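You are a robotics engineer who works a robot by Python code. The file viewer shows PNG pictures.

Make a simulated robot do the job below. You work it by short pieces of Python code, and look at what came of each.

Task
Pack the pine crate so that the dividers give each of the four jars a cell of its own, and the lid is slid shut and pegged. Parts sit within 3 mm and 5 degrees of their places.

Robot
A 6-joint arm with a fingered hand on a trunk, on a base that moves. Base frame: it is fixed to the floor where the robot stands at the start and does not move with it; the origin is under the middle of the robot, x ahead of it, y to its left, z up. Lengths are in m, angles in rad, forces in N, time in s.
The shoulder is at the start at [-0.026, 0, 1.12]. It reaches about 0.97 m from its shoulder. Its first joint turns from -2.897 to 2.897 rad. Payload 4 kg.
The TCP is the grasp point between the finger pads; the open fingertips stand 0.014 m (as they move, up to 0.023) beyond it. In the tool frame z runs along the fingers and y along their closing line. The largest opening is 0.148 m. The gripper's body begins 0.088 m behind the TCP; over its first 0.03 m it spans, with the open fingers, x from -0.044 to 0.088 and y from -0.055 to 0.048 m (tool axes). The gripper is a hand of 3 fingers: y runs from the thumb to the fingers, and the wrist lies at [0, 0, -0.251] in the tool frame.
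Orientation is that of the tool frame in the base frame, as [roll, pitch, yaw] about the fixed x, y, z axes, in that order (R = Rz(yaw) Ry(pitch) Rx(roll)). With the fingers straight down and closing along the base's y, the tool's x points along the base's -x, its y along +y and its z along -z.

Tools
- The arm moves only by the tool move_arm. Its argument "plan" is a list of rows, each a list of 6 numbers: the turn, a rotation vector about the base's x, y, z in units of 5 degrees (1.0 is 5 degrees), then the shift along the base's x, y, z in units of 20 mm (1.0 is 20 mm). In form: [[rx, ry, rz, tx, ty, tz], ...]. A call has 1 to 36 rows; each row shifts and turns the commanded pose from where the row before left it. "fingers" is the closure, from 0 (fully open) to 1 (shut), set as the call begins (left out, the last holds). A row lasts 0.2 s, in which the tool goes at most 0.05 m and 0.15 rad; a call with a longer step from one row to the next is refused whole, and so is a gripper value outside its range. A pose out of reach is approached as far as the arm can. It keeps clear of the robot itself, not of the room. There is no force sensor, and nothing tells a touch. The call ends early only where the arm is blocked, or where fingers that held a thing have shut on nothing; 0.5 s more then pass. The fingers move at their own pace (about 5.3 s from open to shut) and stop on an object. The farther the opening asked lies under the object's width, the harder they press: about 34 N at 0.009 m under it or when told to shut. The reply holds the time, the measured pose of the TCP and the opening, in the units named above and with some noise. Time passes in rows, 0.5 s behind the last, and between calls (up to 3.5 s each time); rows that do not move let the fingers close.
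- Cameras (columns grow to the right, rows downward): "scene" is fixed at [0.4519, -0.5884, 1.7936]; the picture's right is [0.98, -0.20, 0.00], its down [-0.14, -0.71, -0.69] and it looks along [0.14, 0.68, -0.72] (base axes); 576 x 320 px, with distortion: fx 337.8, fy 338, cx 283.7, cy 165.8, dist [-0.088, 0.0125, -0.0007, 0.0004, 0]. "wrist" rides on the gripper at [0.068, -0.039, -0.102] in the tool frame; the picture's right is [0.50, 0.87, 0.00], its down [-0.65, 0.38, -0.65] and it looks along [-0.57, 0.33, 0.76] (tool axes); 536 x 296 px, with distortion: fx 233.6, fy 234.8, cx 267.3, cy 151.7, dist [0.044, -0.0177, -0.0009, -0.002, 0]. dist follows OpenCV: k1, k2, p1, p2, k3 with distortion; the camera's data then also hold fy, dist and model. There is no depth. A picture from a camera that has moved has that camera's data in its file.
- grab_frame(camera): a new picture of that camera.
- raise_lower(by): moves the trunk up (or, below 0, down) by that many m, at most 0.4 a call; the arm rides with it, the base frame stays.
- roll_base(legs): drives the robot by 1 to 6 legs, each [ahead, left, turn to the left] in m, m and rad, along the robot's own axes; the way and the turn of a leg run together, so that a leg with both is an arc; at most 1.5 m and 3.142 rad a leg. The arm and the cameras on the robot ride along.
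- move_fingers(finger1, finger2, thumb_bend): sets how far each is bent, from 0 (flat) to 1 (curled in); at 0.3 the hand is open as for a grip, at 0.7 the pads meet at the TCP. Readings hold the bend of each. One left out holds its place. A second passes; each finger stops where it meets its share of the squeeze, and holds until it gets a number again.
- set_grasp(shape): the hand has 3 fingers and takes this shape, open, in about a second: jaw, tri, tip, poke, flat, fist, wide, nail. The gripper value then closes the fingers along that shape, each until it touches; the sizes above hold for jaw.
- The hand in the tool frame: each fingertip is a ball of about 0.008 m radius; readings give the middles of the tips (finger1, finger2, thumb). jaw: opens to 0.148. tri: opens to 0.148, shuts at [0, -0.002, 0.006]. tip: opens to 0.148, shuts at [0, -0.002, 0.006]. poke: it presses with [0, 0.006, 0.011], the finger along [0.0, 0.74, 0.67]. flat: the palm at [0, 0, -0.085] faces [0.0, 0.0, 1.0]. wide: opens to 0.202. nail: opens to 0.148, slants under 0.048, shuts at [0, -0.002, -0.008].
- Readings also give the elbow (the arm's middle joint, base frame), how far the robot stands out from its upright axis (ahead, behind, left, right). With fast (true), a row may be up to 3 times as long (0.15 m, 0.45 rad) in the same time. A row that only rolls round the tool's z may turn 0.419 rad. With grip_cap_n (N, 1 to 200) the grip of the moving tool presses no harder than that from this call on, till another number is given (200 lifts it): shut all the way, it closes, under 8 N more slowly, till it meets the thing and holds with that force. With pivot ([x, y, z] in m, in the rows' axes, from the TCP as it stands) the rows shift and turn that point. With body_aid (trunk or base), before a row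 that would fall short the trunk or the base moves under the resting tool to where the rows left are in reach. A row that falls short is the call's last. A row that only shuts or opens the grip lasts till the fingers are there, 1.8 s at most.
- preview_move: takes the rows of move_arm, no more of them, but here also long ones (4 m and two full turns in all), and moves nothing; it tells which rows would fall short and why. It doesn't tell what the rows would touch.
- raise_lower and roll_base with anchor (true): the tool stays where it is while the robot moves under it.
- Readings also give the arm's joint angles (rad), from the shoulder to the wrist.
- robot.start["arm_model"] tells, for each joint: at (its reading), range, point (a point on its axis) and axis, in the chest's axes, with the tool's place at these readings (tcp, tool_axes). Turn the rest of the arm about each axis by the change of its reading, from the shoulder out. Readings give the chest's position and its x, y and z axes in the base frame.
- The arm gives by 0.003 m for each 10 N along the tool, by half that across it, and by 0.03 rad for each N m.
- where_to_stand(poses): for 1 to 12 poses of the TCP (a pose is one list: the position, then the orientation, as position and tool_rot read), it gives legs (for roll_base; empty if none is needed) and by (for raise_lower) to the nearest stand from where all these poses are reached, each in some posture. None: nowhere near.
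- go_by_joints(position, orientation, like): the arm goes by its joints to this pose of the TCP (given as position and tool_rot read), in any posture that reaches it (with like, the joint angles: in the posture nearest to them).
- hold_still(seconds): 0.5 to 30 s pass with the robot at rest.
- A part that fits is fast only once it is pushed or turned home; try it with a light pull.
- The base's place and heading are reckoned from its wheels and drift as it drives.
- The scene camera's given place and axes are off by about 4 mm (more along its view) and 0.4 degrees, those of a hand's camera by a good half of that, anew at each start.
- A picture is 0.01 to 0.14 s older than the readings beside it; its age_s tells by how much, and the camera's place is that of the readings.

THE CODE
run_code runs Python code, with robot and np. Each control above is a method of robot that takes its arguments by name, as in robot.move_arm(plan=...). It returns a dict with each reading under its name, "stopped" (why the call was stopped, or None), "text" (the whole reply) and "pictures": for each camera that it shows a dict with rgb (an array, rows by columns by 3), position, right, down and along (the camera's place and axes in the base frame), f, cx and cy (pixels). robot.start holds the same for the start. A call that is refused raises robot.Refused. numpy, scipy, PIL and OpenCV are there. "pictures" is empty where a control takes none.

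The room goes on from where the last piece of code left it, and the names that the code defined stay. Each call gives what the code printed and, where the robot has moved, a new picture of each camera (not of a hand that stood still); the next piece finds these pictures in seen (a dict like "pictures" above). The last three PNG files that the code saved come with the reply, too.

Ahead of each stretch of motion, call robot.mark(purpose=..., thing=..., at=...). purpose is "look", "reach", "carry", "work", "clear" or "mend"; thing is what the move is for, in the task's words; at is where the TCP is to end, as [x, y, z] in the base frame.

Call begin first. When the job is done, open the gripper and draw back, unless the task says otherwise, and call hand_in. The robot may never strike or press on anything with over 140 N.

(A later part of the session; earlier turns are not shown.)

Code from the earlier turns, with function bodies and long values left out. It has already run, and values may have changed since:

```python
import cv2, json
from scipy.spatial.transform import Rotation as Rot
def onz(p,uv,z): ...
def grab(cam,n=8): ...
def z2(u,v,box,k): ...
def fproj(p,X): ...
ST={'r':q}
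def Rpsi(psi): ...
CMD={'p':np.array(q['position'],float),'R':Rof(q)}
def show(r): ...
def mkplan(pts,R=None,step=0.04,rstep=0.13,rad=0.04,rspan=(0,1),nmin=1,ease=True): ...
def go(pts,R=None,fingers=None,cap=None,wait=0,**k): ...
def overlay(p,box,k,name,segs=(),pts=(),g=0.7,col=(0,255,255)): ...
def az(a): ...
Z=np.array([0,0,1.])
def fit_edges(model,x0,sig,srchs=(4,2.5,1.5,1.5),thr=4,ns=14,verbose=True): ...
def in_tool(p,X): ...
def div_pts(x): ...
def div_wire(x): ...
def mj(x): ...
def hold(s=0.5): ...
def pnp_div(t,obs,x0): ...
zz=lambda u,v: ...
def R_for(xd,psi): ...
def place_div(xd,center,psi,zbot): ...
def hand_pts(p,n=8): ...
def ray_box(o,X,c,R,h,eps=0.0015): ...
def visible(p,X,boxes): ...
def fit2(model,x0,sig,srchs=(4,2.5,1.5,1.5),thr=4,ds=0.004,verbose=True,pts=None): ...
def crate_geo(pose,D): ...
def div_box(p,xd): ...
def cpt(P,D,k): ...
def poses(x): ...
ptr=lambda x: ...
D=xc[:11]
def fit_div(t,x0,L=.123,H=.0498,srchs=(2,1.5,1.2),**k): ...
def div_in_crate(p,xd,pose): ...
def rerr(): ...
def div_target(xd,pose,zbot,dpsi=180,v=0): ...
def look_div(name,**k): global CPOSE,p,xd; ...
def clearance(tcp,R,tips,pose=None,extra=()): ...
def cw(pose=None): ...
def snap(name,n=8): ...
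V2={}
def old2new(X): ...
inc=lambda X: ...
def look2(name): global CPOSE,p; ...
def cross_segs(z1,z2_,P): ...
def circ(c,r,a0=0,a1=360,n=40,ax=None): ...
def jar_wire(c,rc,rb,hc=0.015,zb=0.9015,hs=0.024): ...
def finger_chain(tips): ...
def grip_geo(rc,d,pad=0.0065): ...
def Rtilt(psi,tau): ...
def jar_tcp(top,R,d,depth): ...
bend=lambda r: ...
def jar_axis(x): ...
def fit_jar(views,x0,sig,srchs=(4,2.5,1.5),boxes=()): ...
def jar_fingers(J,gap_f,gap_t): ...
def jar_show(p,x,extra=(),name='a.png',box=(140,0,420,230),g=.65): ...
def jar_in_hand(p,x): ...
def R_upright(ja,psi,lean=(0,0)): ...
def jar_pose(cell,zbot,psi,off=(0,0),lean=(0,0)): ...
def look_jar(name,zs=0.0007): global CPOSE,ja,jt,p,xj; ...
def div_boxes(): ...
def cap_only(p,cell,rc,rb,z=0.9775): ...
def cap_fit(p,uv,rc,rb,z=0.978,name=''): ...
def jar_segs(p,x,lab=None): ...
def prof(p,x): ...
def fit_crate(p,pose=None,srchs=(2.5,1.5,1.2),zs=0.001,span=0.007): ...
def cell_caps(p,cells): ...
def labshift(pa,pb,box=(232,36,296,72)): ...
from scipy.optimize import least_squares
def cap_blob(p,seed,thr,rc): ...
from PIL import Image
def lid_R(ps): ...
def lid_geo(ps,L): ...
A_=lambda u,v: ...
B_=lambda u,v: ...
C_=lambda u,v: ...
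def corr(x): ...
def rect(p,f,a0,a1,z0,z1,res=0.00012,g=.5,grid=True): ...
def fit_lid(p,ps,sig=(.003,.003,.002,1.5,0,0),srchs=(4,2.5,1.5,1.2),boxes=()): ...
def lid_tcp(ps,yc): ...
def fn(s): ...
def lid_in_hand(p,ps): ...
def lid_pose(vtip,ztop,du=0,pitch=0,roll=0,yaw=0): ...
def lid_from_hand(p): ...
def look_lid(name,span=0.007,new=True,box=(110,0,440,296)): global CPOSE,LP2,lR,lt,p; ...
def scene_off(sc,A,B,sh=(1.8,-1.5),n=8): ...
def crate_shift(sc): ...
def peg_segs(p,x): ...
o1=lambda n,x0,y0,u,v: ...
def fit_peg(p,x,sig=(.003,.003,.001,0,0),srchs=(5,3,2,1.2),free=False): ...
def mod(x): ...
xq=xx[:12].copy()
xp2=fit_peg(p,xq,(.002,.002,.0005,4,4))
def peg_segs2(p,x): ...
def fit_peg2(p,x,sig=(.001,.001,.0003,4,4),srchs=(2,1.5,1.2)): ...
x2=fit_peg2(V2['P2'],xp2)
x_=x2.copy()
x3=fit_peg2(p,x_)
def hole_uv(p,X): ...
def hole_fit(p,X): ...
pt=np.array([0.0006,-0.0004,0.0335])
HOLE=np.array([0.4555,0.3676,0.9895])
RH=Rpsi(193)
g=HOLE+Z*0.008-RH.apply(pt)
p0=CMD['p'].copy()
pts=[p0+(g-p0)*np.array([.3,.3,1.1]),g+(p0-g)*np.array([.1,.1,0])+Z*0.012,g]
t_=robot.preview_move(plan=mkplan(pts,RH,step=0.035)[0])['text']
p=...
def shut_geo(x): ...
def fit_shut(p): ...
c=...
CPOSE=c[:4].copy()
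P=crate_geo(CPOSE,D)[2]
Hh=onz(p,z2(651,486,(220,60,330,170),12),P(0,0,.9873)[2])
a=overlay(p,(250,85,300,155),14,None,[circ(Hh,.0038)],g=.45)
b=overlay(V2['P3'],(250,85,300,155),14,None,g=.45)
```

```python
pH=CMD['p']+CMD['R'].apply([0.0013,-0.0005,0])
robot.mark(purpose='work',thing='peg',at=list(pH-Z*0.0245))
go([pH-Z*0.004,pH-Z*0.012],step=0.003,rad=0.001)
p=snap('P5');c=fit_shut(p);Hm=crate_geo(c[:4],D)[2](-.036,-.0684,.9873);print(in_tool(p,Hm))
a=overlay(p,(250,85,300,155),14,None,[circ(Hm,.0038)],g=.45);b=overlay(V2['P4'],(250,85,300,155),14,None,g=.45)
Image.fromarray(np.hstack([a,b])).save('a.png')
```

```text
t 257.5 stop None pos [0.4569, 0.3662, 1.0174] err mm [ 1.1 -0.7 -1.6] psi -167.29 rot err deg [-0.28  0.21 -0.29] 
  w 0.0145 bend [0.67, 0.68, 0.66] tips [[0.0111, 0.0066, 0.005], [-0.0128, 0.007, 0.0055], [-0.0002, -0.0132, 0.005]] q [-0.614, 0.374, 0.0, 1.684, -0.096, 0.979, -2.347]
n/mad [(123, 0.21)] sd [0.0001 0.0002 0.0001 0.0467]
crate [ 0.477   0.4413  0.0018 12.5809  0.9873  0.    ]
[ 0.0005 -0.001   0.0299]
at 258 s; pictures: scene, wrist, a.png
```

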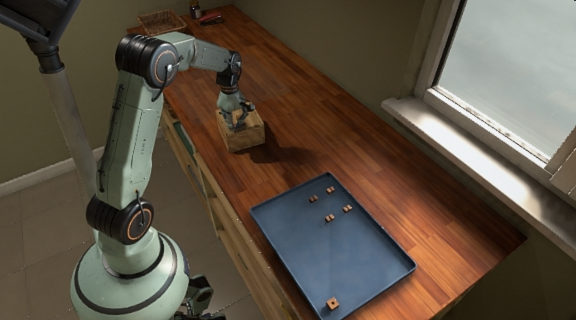

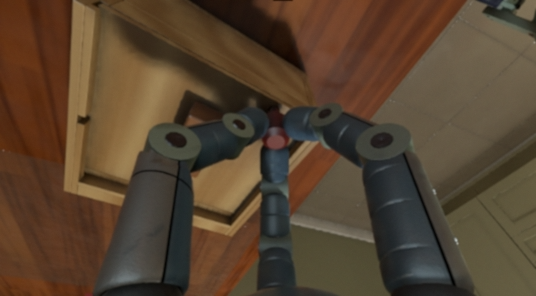

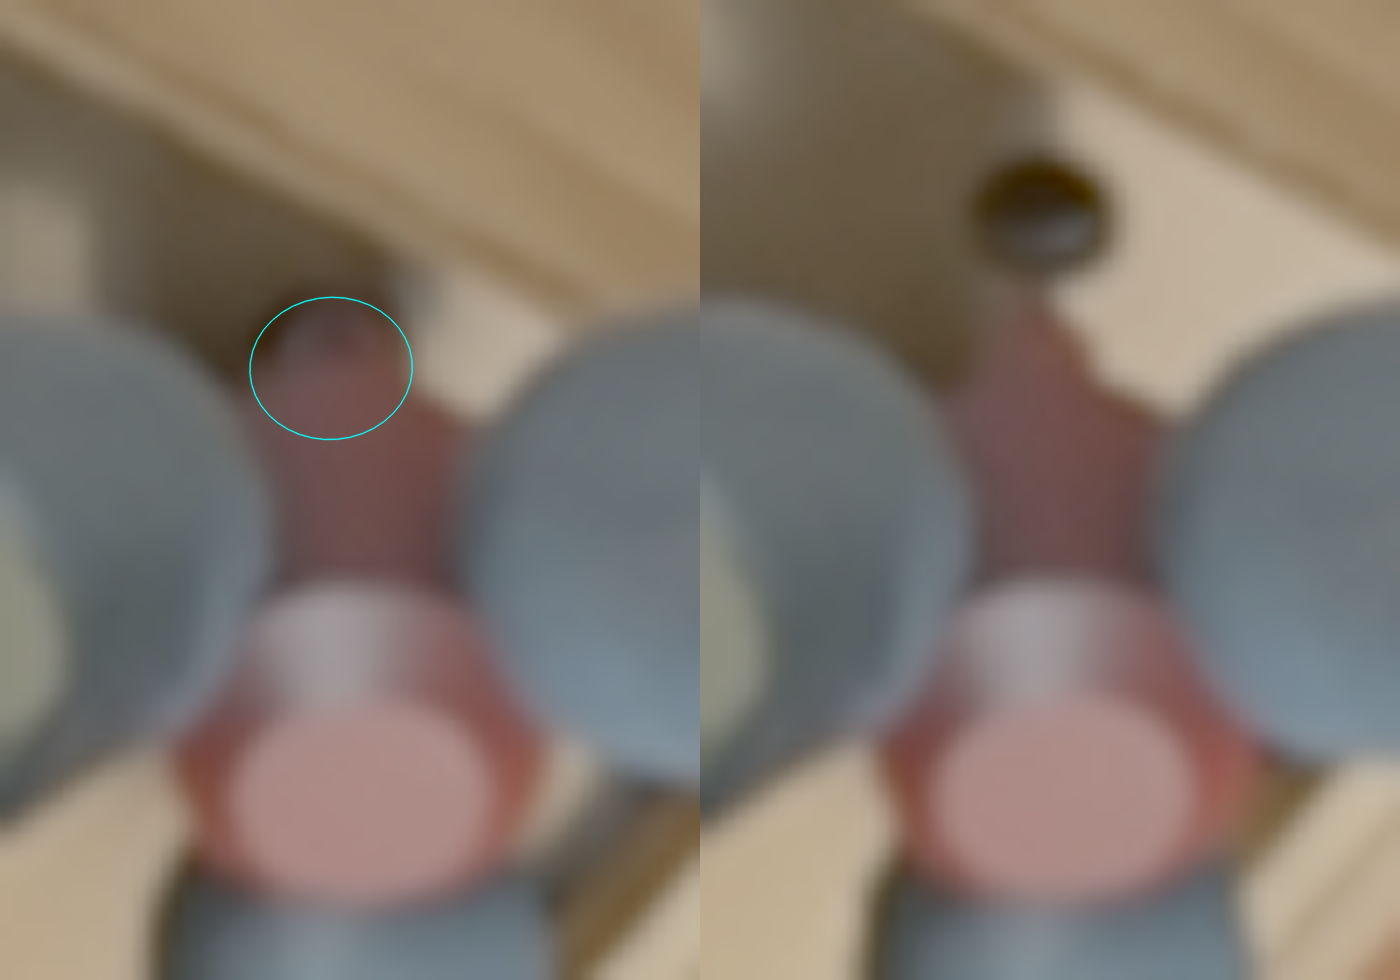

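```python
go([CMD['p']-Z*0.0125+CMD['R'].apply([0,-0.0002,0])],step=0.003)
p=snap('P6');c=fit_shut(p);Hm=crate_geo(c[:4],D)[2](-.036,-.0684,.9873);print(in_tool(p,Hm))
a=overlay(p,(250,90,300,160),14,None,[circ(Hm,.0077)],g=.45);b=overlay(V2['P5'],(250,90,300,160),14,None,g=.45)
Image.fromarray(np.hstack([a,b])).save('a.png')
sc=grab('scene',12);overlay(sc,(205,95,290,170),14,'c.png',g=.6)
```

```text
t 259.0 stop None pos [0.4579, 0.3658, 1.0072] err mm [ 2.  -1.2  0.7] psi -167.29 rot err deg [-0.28  0.21 -0.29] 
  w 0.0145 bend [0.67, 0.68, 0.66] tips [[0.0111, 0.0066, 0.005], [-0.0128, 0.007, 0.0055], [-0.0002, -0.0132, 0.005]] q [-0.613, 0.391, 0.0, 1.696, -0.098, 0.949, -2.346]
n/mad [(130, 0.24)] sd [0.     0.0002 0.0001 0.046 ]
crate [ 0.477   0.4414  0.0018 12.5892  0.9873  0.    ]
[ 0.0004 -0.0008  0.0174]
at 259 s; pictures: scene, wrist, a.png, c.png
```

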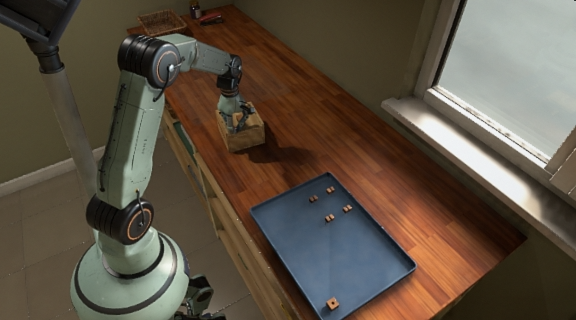

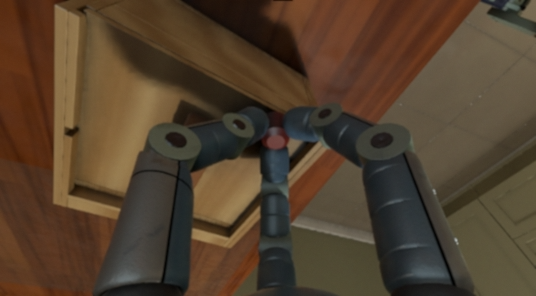

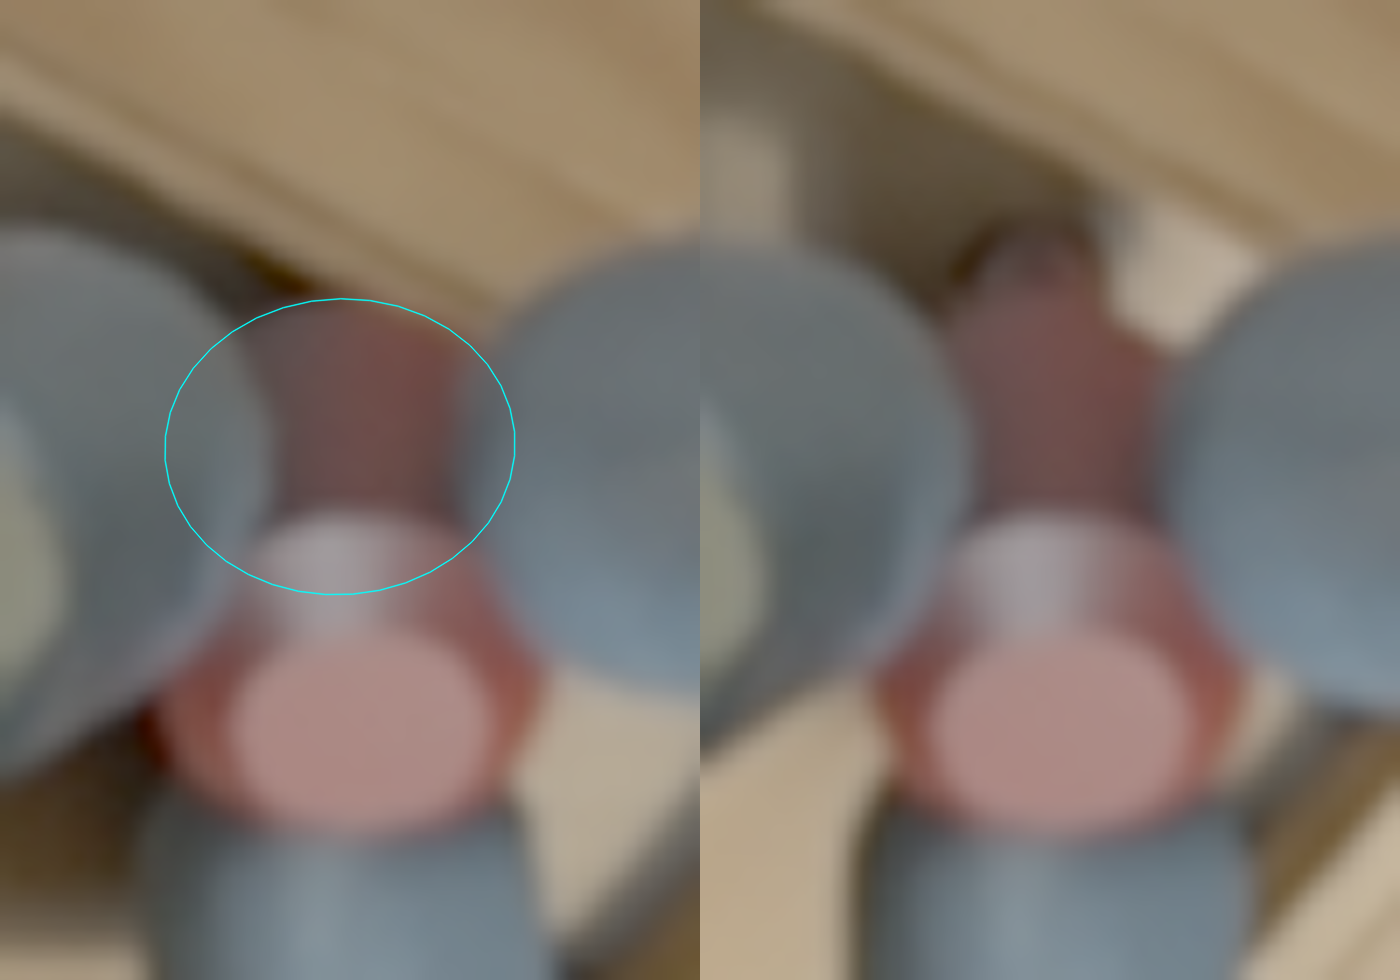

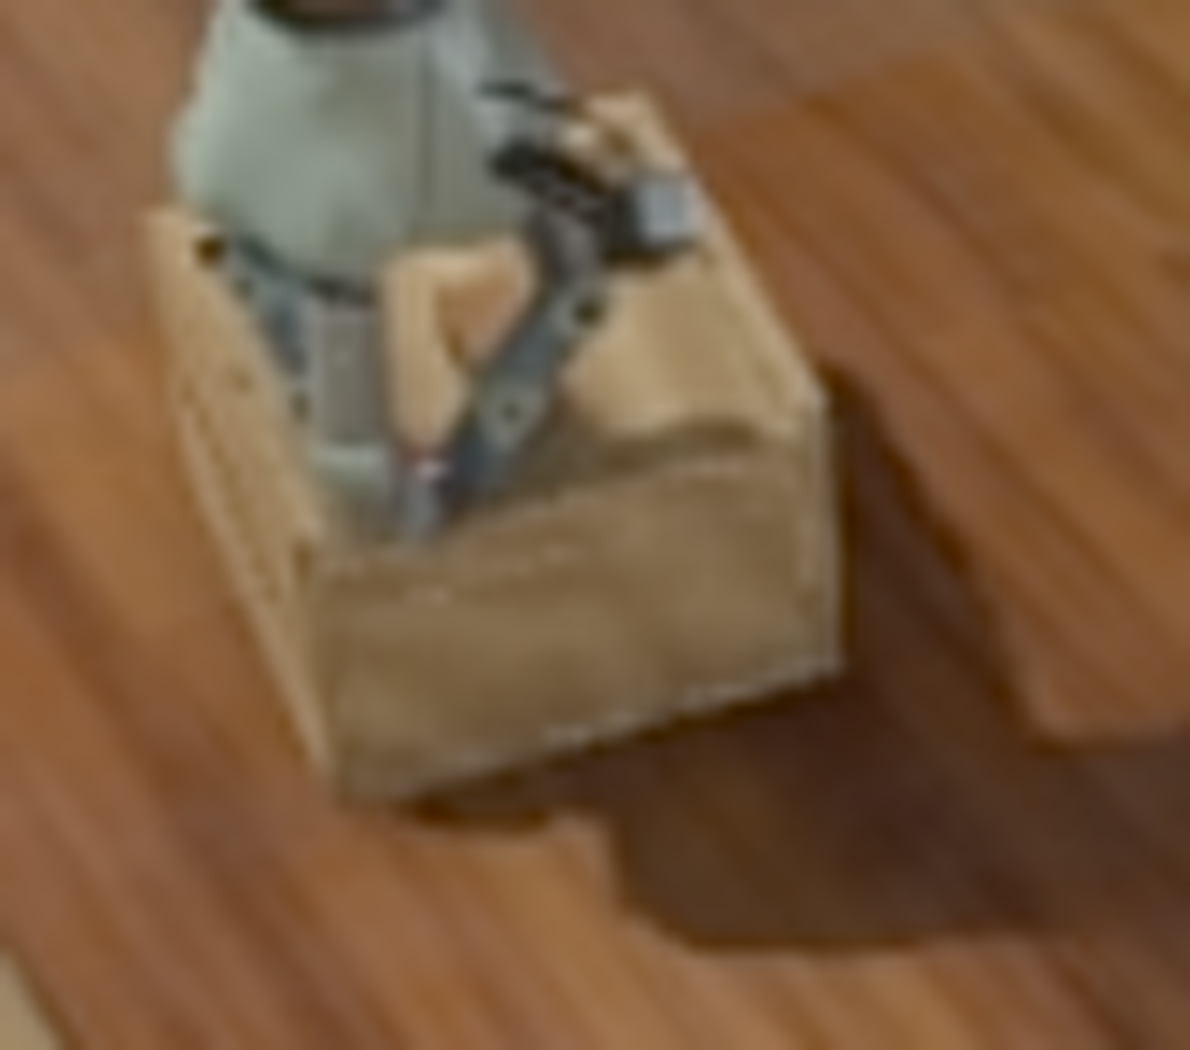

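```python
go([CMD['p']-Z*0.0035],step=0.002,wait=1)
p=snap('P7');c=fit_shut(p);Hm=crate_geo(c[:4],D)[2](-.036,-.0684,.9873);print(in_tool(p,Hm))
a=overlay(p,(250,90,300,160),14,None,[circ(Hm,.0077)],g=.45);b=overlay(V2['P6'],(250,90,300,160),14,None,g=.45)
Image.fromarray(np.hstack([a,b])).save('a.png')
print(labshift(V2['P6'],p,(264,124,288,150)))
```

```text
t 259.8 stop None pos [0.458, 0.3663, 1.004] err mm [ 2.1 -0.7  1. ] psi -167.18 rot err deg [-0.13  0.06 -0.18] 
  w 0.0147 bend [0.67, 0.68, 0.66] tips [[0.0111, 0.0066, 0.005], [-0.0128, 0.007, 0.0055], [-0.0002, -0.0132, 0.005]] q [-0.611, 0.393, 0.0, 1.698, -0.098, 0.942, -2.347]
n/mad [(135, 0.21)] sd [0.     0.0001 0.0001 0.0448]
crate [ 0.4769  0.4411 -0.0004 12.5922  0.9873  0.    ]
[ 0.0006 -0.0006  0.0161]
(array([0.2, 0.6]), 0.9825658798217773)
at 260 s; pictures: scene, wrist, a.png
```

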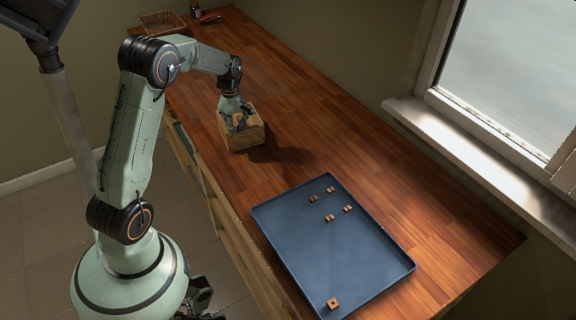

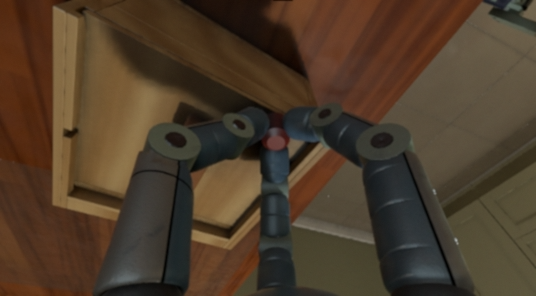

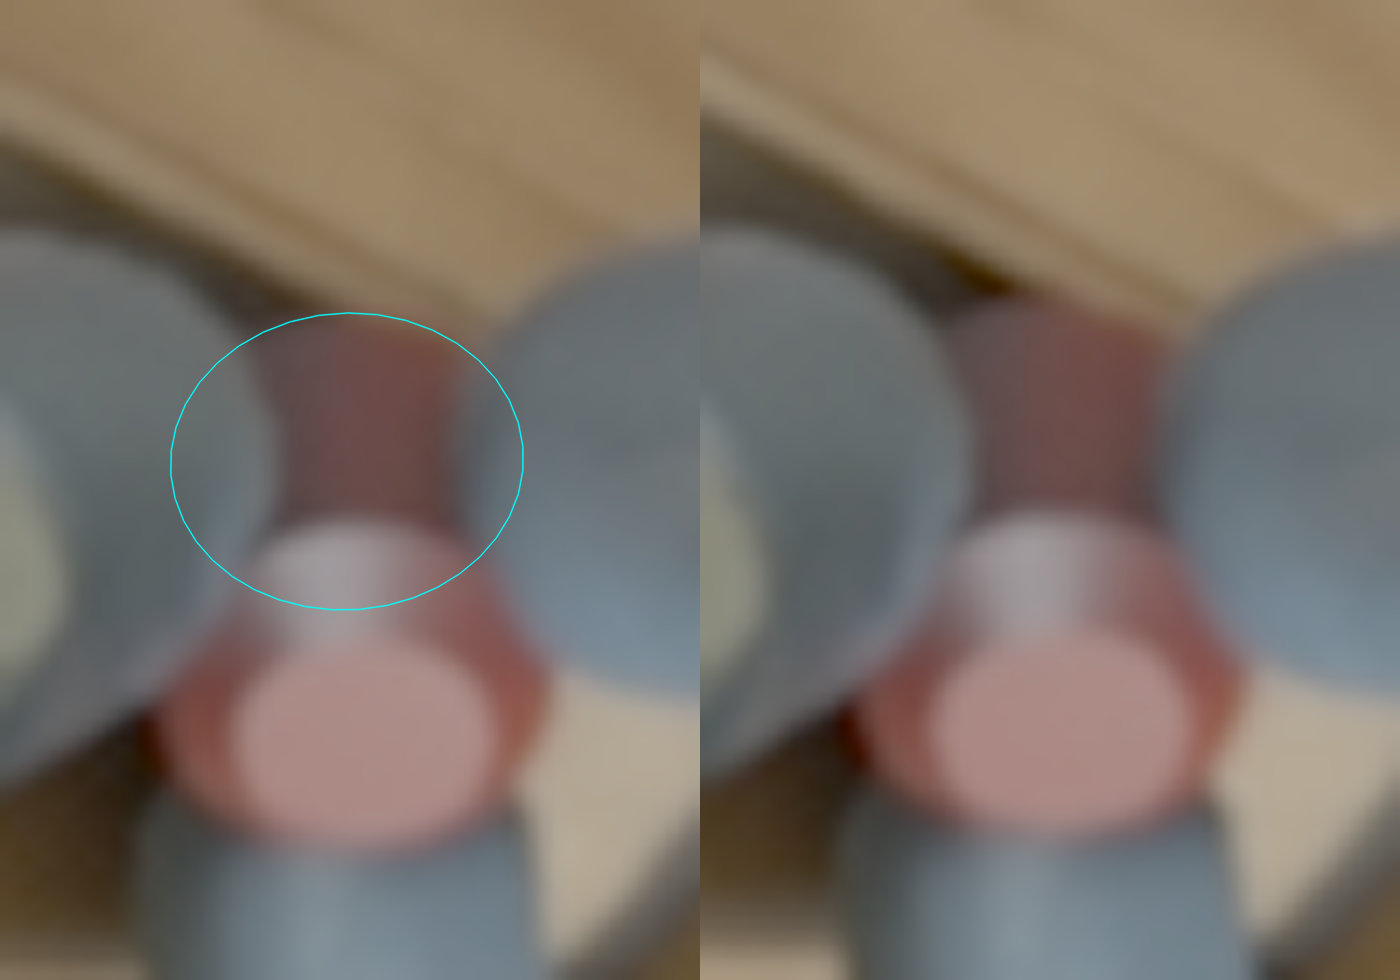

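```python
go([CMD['p']+Z*0.004],step=0.002,wait=1)
p=snap('P8');c=fit_shut(p);Hm=crate_geo(c[:4],D)[2](-.036,-.0684,.9873);print(in_tool(p,Hm))
a=overlay(p,(250,90,300,160),14,None,[circ(Hm,.0077)],g=.45);b=overlay(V2['P7'],(250,90,300,160),14,None,g=.45)
Image.fromarray(np.hstack([a,b])).save('a.png')
print('peg',labshift(V2['P7'],p,(264,124,288,150)),'crate',labshift(V2['P7'],p,(150,10,300,95)),'P6',labshift(V2['P7'],V2['P6'],(150,10,300,95)))
```

```text
t 260.4 stop None pos [0.4572, 0.3654, 1.0043] err mm [ 1.3 -1.6 -2.7] psi -167.18 rot err deg [-0.27  0.15 -0.18] 
  w 0.0147 bend [0.67, 0.68, 0.66] tips [[0.0111, 0.0066, 0.005], [-0.0128, 0.007, 0.0055], [-0.0002, -0.0132, 0.005]] q [-0.611, 0.389, 0.0, 1.7, -0.098, 0.946, -2.347]
n/mad [(132, 0.29)] sd [0.     0.0002 0.0001 0.0461]
crate [ 0.4771  0.4422  0.0025 12.5813  0.9873  0.    ]
[-0.0004 -0.001   0.0172]
peg (array([-0.2, -0.4]), 0.986195981502533) crate (array([-1.,  0.]), 0.9659704566001892) P6 (array([-0.8, -1.4]), 0.939306914806366)
at 260 s; pictures: scene, wrist, a.png
```

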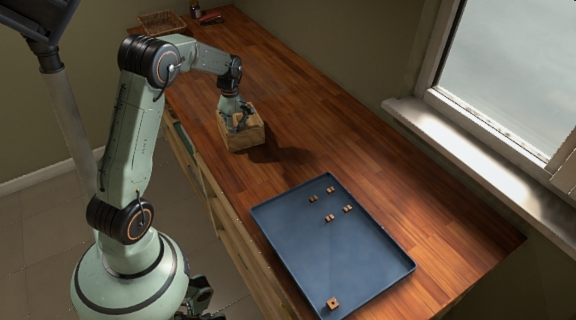

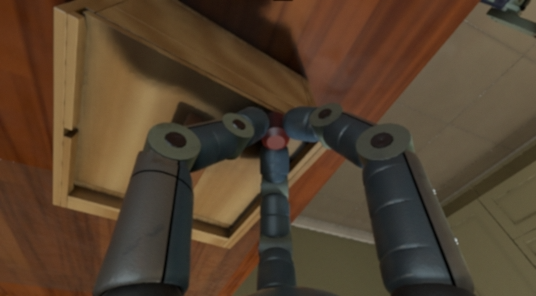

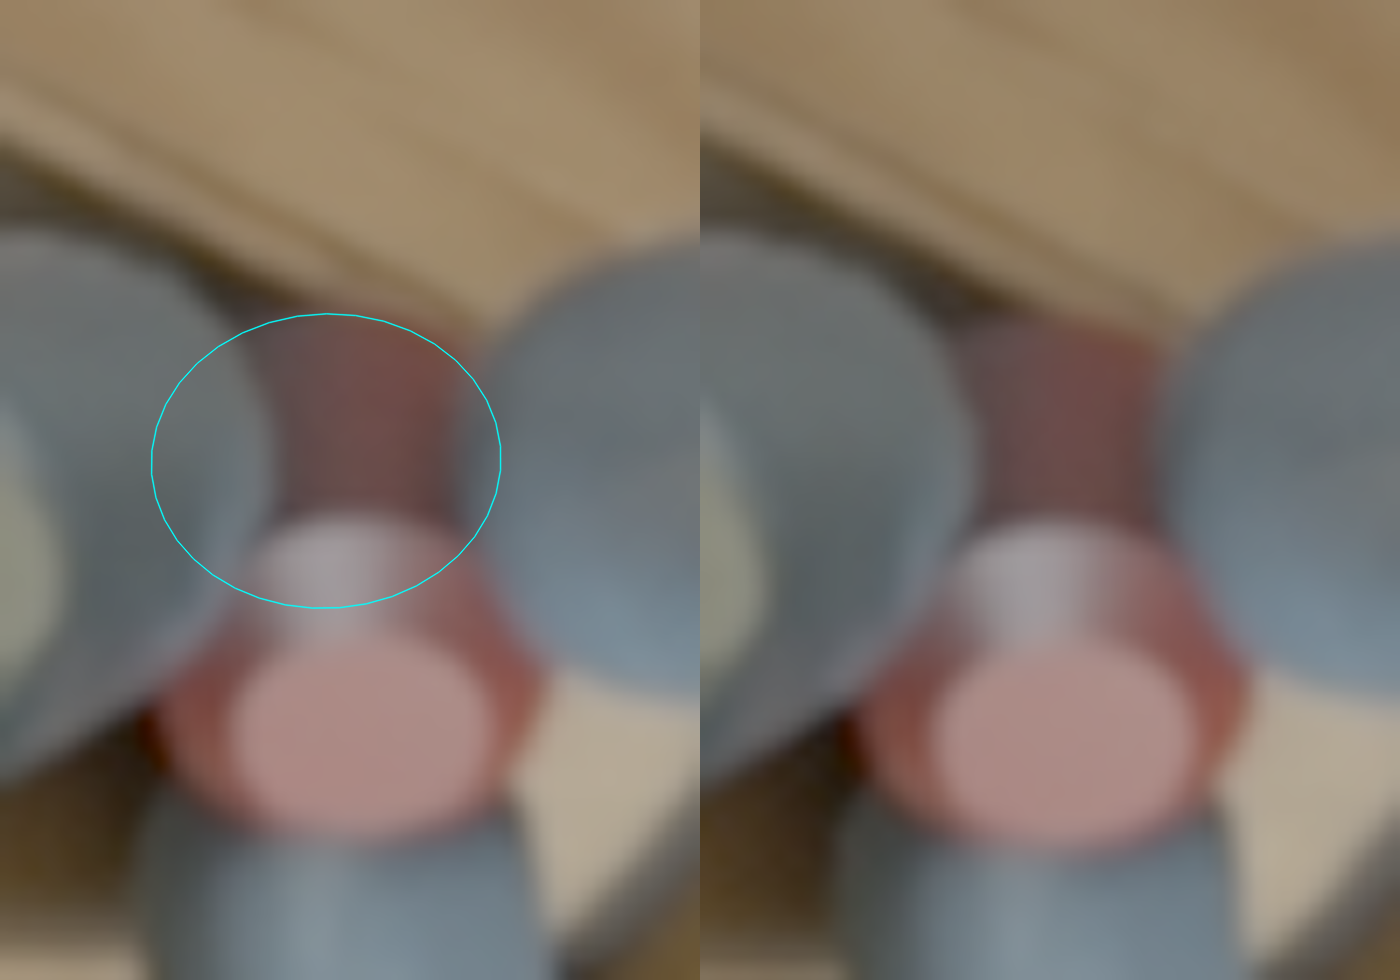

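```python
go([CMD['p']+Z*0.0025+CMD['R'].apply([-0.0005,0,0])],step=0.002,wait=1)
p=snap('P9');c=fit_shut(p);Hm=crate_geo(c[:4],D)[2](-.036,-.0684,.9873);print(in_tool(p,Hm))
a=overlay(p,(250,90,300,160),14,None,[circ(Hm,.0077)],g=.45);b=overlay(V2['P7'],(250,90,300,160),14,None,g=.45)
Image.fromarray(np.hstack([a,b])).save('a.png')
print('peg',labshift(V2['P7'],p,(264,124,288,150)),'crate',labshift(V2['P7'],p,(150,10,300,95)))
```

```text
t 261.1 stop None pos [0.4567, 0.3658, 1.0074] err mm [ 0.9 -1.7 -2.1] psi -167.18 rot err deg [-0.27  0.15 -0.18] 
  w 0.0147 bend [0.67, 0.68, 0.66] tips [[0.0111, 0.0066, 0.005], [-0.0128, 0.007, 0.0055], [-0.0002, -0.0132, 0.005]] q [-0.613, 0.386, 0.0, 1.696, -0.098, 0.953, -2.346]
n/mad [(129, 0.2)] sd [0.0001 0.0002 0.0001 0.0464]
crate [ 0.4773  0.4418  0.0022 12.5805  0.9873  0.    ]
[ 0.0005 -0.0012  0.02  ]
peg (array([-0.2, -0.4]), 0.9829191565513611) crate (array([-1.4, -2.8]), 0.7987254858016968)
at 261 s; pictures: scene, wrist, a.png
```

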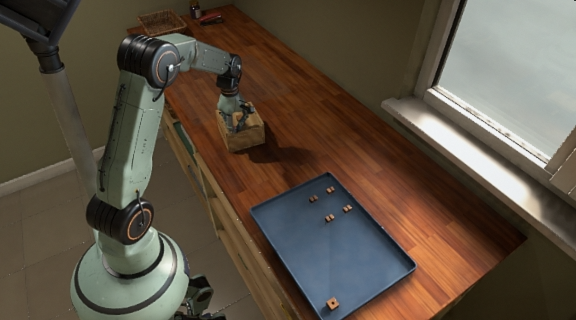

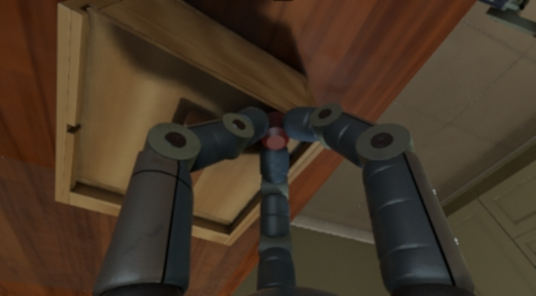

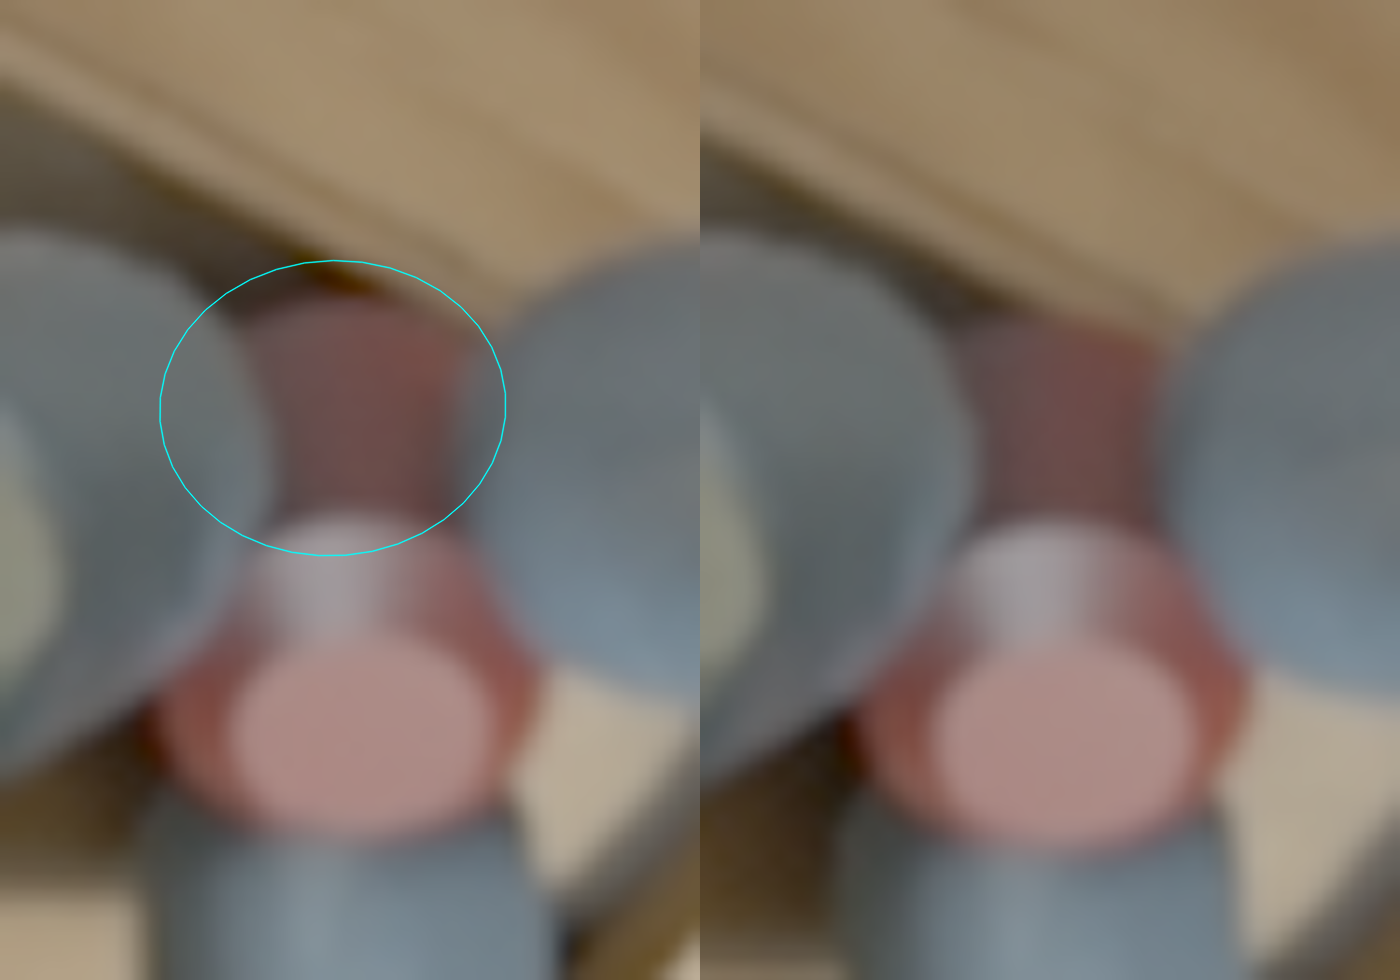

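```python
p5=V2['P5']['tcp'].copy();p6=V2['P6']['tcp'].copy();assert np.linalg.norm(p5-CMD['p'])<0.015
go([p5],fingers=0.975,cap=16,step=0.003,wait=2)
p=snap('P10');print('peg',labshift(V2['P5'],p,(264,124,288,150)))
sh=labshift(V2['P5'],p,(264,124,288,150))[0]
if np.abs(sh).max()<2.5:
    go([p6,p6-Z*0.008],step=0.003,rad=0.001,wait=2)
    p=snap('P11');c=fit_shut(p);Hm=crate_geo(c[:4],D)[2](-.036,-.0684,.9873);print(in_tool(p,Hm))
    print('peg',labshift(V2['P7'],p,(264,124,288,150)),'crate',labshift(V2['P7'],p,(150,10,300,95)))
a=overlay(p,(250,90,300,160),14,None,[circ(Hm,.0077)],g=.45);b=overlay(V2['P10'],(250,90,300,160),14,None,g=.45)
Image.fromarray(np.hstack([a,b])).save('a.png')
```

```text
t 263.0 stop None pos [0.4571, 0.3663, 1.0184] err mm [ 1.3 -0.6 -0.6] psi -167.18 rot err deg [-0.27  0.15 -0.18] 
  w 0.0145 bend [0.68, 0.68, 0.66] tips [[0.0104, 0.0069, 0.0052], [-0.0111, 0.0068, 0.0039], [0.0001, -0.0127, 0.0047]] q [-0.614, 0.375, 0.0, 1.684, -0.096, 0.977, -2.347]
peg (array([0.6, 1.2]), 0.9364200234413147)
t 265.3 stop None pos [0.4555, 0.3658, 1.0029] err mm [-0.4 -1.2  4.4] psi -167.18 rot err deg [-0.01  0.03 -0.18] 
  w 0.0152 bend [0.68, 0.68, 0.66] tips [[0.0111, 0.0066, 0.0041], [-0.0112, 0.0053, 0.0044], [-0.0004, -0.0122, 0.004]] q [-0.613, 0.394, 0.0, 1.702, -0.098, 0.937, -2.346]
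n/mad [(57, 0.32)] sd [0.0001 0.0002 0.0002 0.0734]
crate [ 0.4767  0.4415  0.0043 12.7535  0.9873  0.    ]
[ 0.0004 -0.0007  0.0069]
peg (array([0.4, 1.2]), 0.961938202381134) crate (array([0.4, 0.4]), 0.9600957632064819)
at 265 s; pictures: scene, wrist, a.png
```

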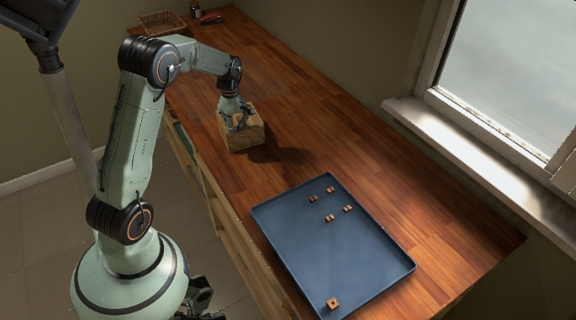

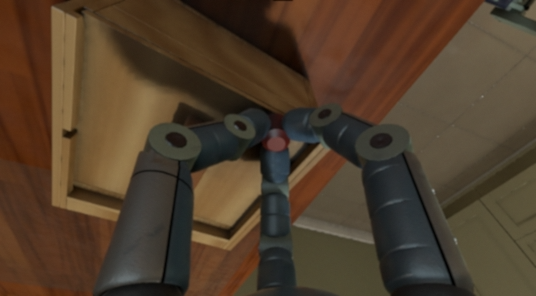

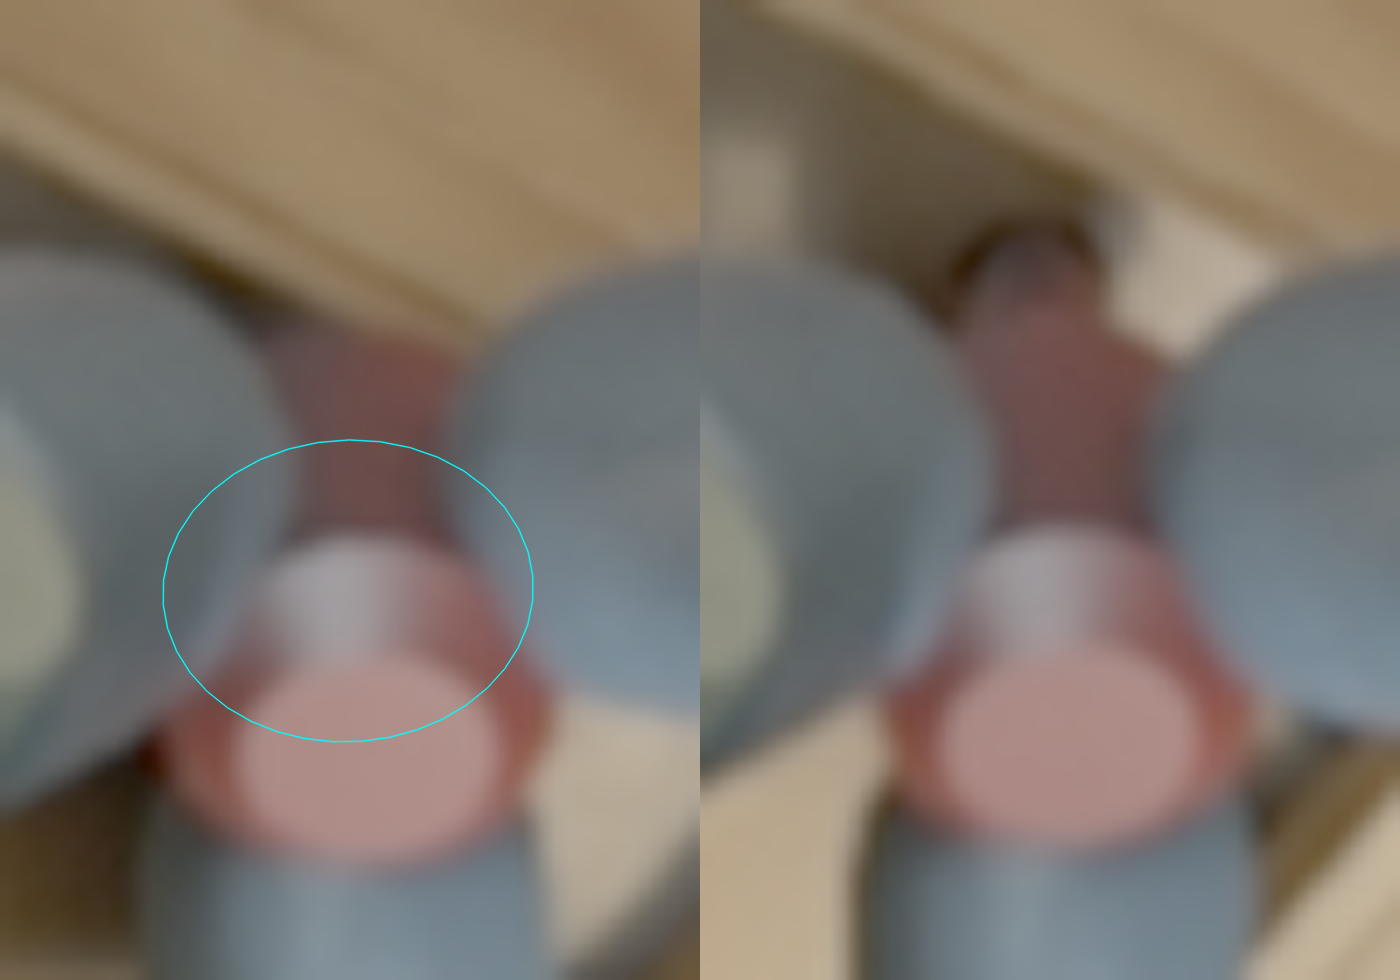

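```python
go([p6+Z*0.0008],step=0.003,wait=1)
p=snap('P12');c=fit_shut(p);Hm=crate_geo(c[:4],D)[2](-.036,-.0684,.9873);print(in_tool(p,Hm))
print('peg',labshift(V2['P11'],p,(264,124,288,150)),'crate',labshift(V2['P11'],p,(150,10,300,95)))
a=overlay(p,(250,90,300,160),14,None,[circ(Hm,.0077)],g=.45);b=overlay(V2['P11'],(250,90,300,160),14,None,g=.45)
Image.fromarray(np.hstack([a,b])).save('a.png')
```

```text
t 266.5 stop None pos [0.4571, 0.3661, 1.0057] err mm [ 1.2 -0.9 -1.6] psi -167.18 rot err deg [-0.27  0.15 -0.18] 
  w 0.0148 bend [0.68, 0.68, 0.66] tips [[0.012, 0.0076, 0.0054], [-0.011, 0.007, 0.0045], [0.0, -0.0124, 0.0053]] q [-0.613, 0.389, 0.0, 1.696, -0.098, 0.949, -2.346]
n/mad [(130, 0.23)] sd [0.     0.0002 0.0001 0.0458]
crate [ 0.4771  0.4417  0.0023 12.5769  0.9873  0.    ]
[ 0.0001 -0.0009  0.0177]
peg (array([ 0. , -0.8]), 0.9764313101768494) crate (array([-1.6, -1.8]), 0.870893120765686)
at 266 s; pictures: scene, wrist, a.png
```

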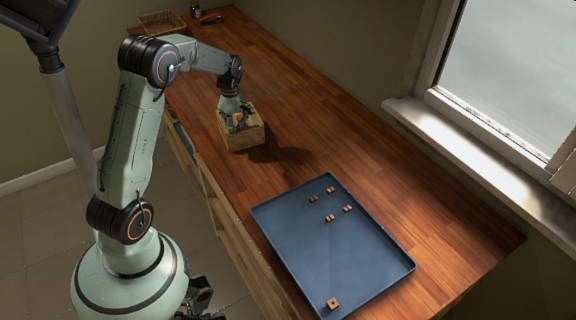

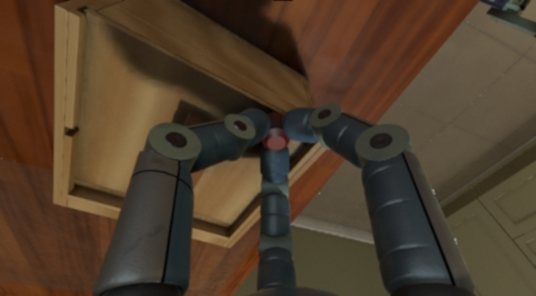

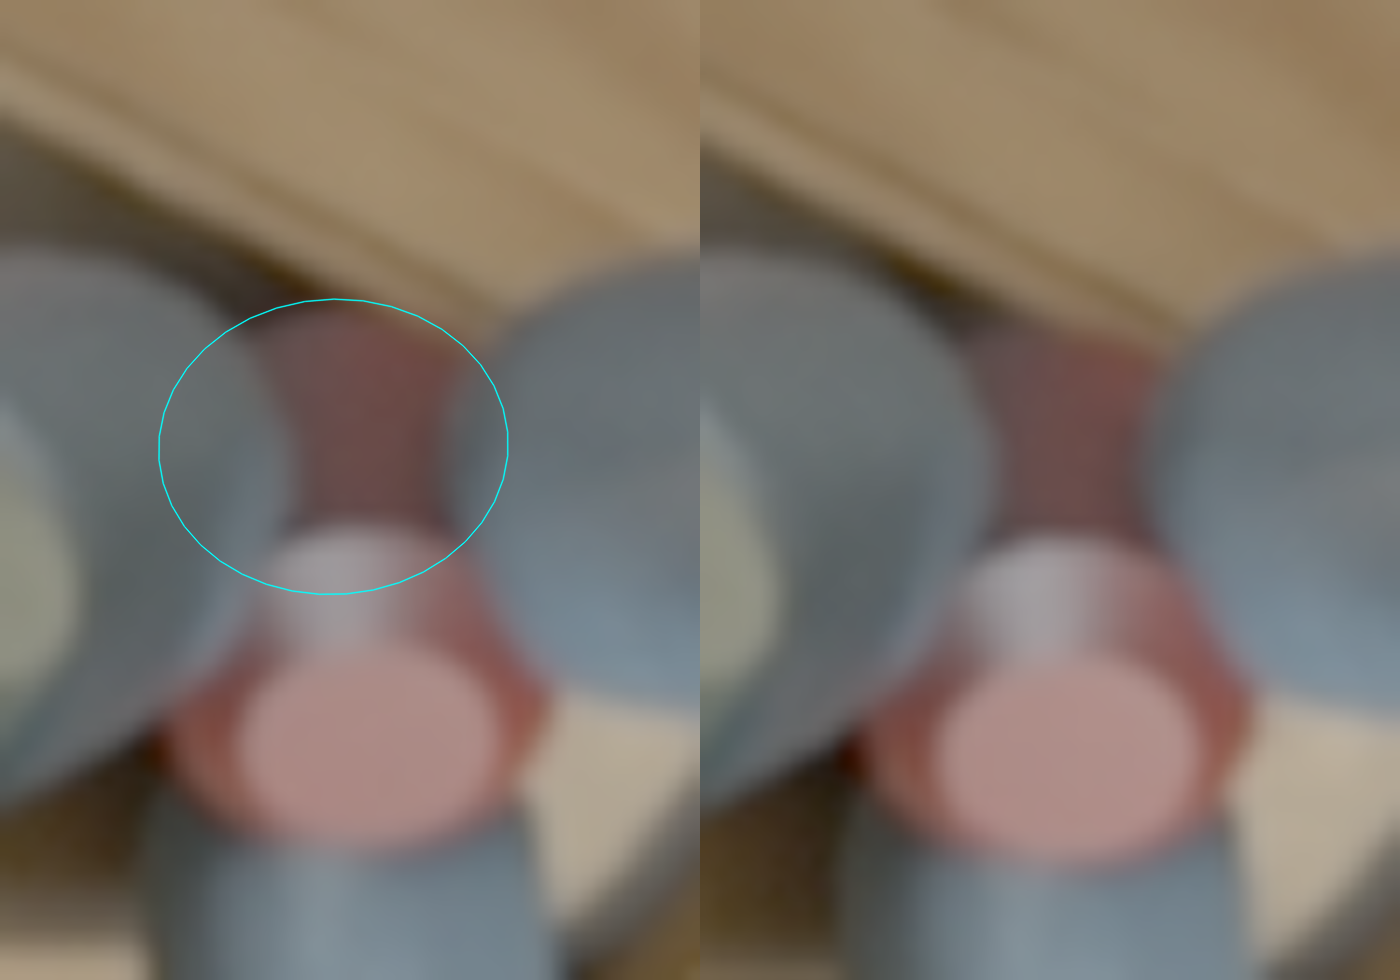

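```python
go([p6-Z*0.003],step=0.002,wait=1)
p0=CMD['p'].copy()
robot.mark(purpose='clear',thing='peg',at=list(p0+Z*0.12-az(102.6)*0.07))
r=robot.move_arm(plan=[[0]*6],fingers=0.77);ST['r']=r;show(r)
go([p0+Z*0.04],step=0.012)
p=snap('F0');c=fit_shut(p);P=crate_geo(c[:4],D)[2]
x_=x3.copy();x_[:3]=P(-.036,-.0684,.9873+.0185);x_[3:5]=0
xf=fit2(lambda x:[(p,[s for i,s in enumerate(peg_segs(p,x)) if i not in(19,20,21,28,30)],[])],x_,[.0005,.0005,.002,0,0]+[0]*7,srchs=(3,2,1.2),thr=3)
print('peg top in crate',(Rot.from_euler('z',-c[3],degrees=True).apply(xf[:3]-c[:3])*1000).round(1),'seated would be',987.3+18.5)
overlay(p,(225,55,325,150),12,'a.png',[circ(P(-.036,-.0684,.9873),.0077),circ(P(-.036,-.0684,1.0058),.0048)],g=.55)
```

```text
t 267.1 stop None pos [0.4575, 0.3666, 1.0051] err mm [ 1.6 -0.4  1.6] psi -167.18 rot err deg [-0.16  0.18 -0.18] 
  w 0.0149 bend [0.68, 0.68, 0.66] tips [[0.012, 0.0076, 0.0054], [-0.0104, 0.0062, 0.0049], [0.0, -0.0124, 0.0053]] q [-0.611, 0.393, 0.0, 1.698, -0.098, 0.944, -2.346]
t 268.2 stop None pos [0.4569, 0.3661, 1.004] err mm [ 1.  -0.9  0.5] psi -167.18 rot err deg [-0.27  0.15 -0.18] 
  w 0.0337 bend [0.61, 0.61, 0.61] tips [[0.0216, 0.0126, 0.0059], [-0.0209, 0.0126, 0.006], [0.0003, -0.0245, 0.0058]] q [-0.613, 0.394, 0.0, 1.7, -0.098, 0.941, -2.346]
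t 269.8 stop None pos [0.4568, 0.366, 1.042] err mm [ 0.9 -1.  -1.5] psi -167.18 rot err deg [-0.27  0.15 -0.18] 
  w 0.0343 bend [0.61, 0.61, 0.61] tips [[0.0216, 0.0126, 0.0059], [-0.0209, 0.0126, 0.006], [0.0003, -0.0245, 0.0058]] q [-0.618, 0.346, 0.0, 1.653, -0.093, 1.037, -2.351]
n/mad [(124, 0.11)] sd [0.0001 0.0002 0.0001 0.0498]
crate [ 0.477   0.4415  0.0019 12.6462  0.9873  0.    ]
n/mad [(53, 0.11)] sd [0.0003 0.0003 0.0007]
peg top in crate [ -36.2  -68.5 1006.9] seated would be 1005.8
at 270 s; pictures: scene, wrist, a.png
```

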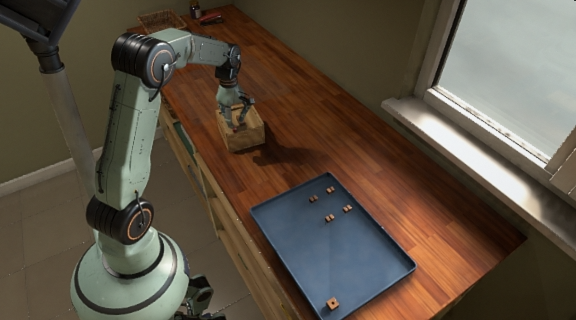

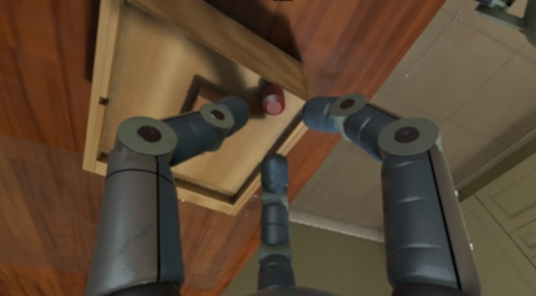

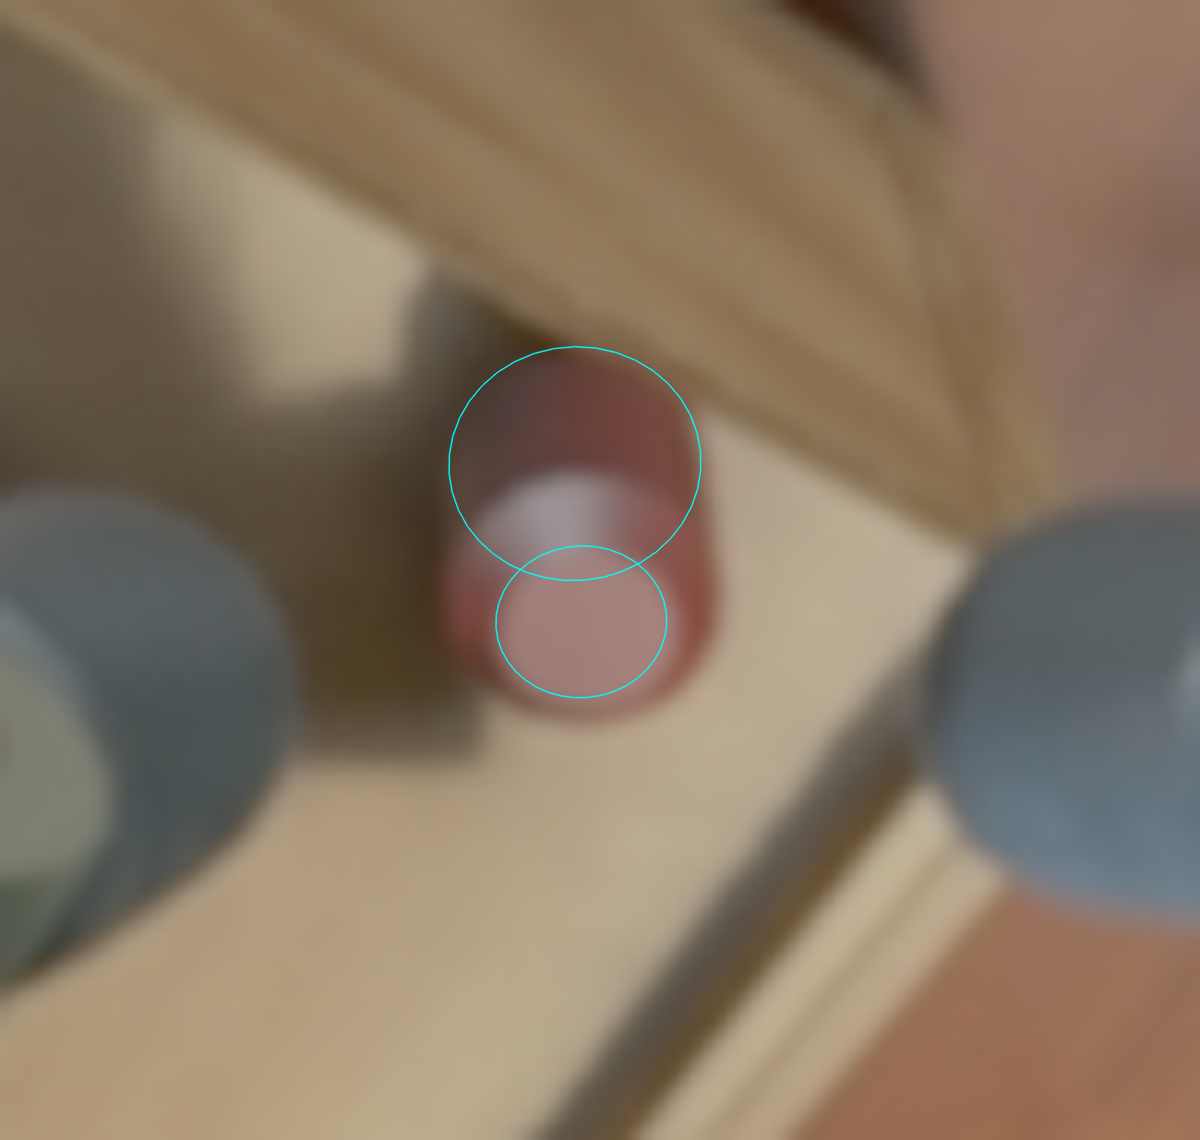

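```python
gf=CMD['p']+Z*0.045-az(102.6)*0.13-az(12.6)*0.09
robot.mark(purpose='clear',thing='pine crate',at=list(gf))
go([gf],fingers=0.0,step=0.018)
p=snap('F1');overlay(p,(60,60,300,296),5,'a.png',g=.6)
sc=grab('scene',12);overlay(sc,(205,95,290,170),14,'c.png',g=.6)
s0=robot.start['pictures']['scene']['rgb']
Image.fromarray(cv2.resize(np.vstack([s0,np.clip(sc['f32'],0,255).astype(np.uint8)]),None,fx=2,fy=2,interpolation=cv2.INTER_CUBIC)).save('b.png')
```

```text
t 272.5 stop None pos [0.3982, 0.2182, 1.0877] err mm [ 1.7 -2.3 -0.8] psi -167.18 rot err deg [-0.16  0.18 -0.18] 
  w 0.1474 bend [0.3, 0.3, 0.3] tips [[0.0711, 0.0411, 0.0067], [-0.0711, 0.0415, 0.0057], [-0.0004, -0.0821, 0.006]] q [-0.524, -0.084, 0.0, 2.103, -0.08, 1.009, -2.447]
at 273 s; pictures: scene, wrist, a.png, c.png, b.png
```

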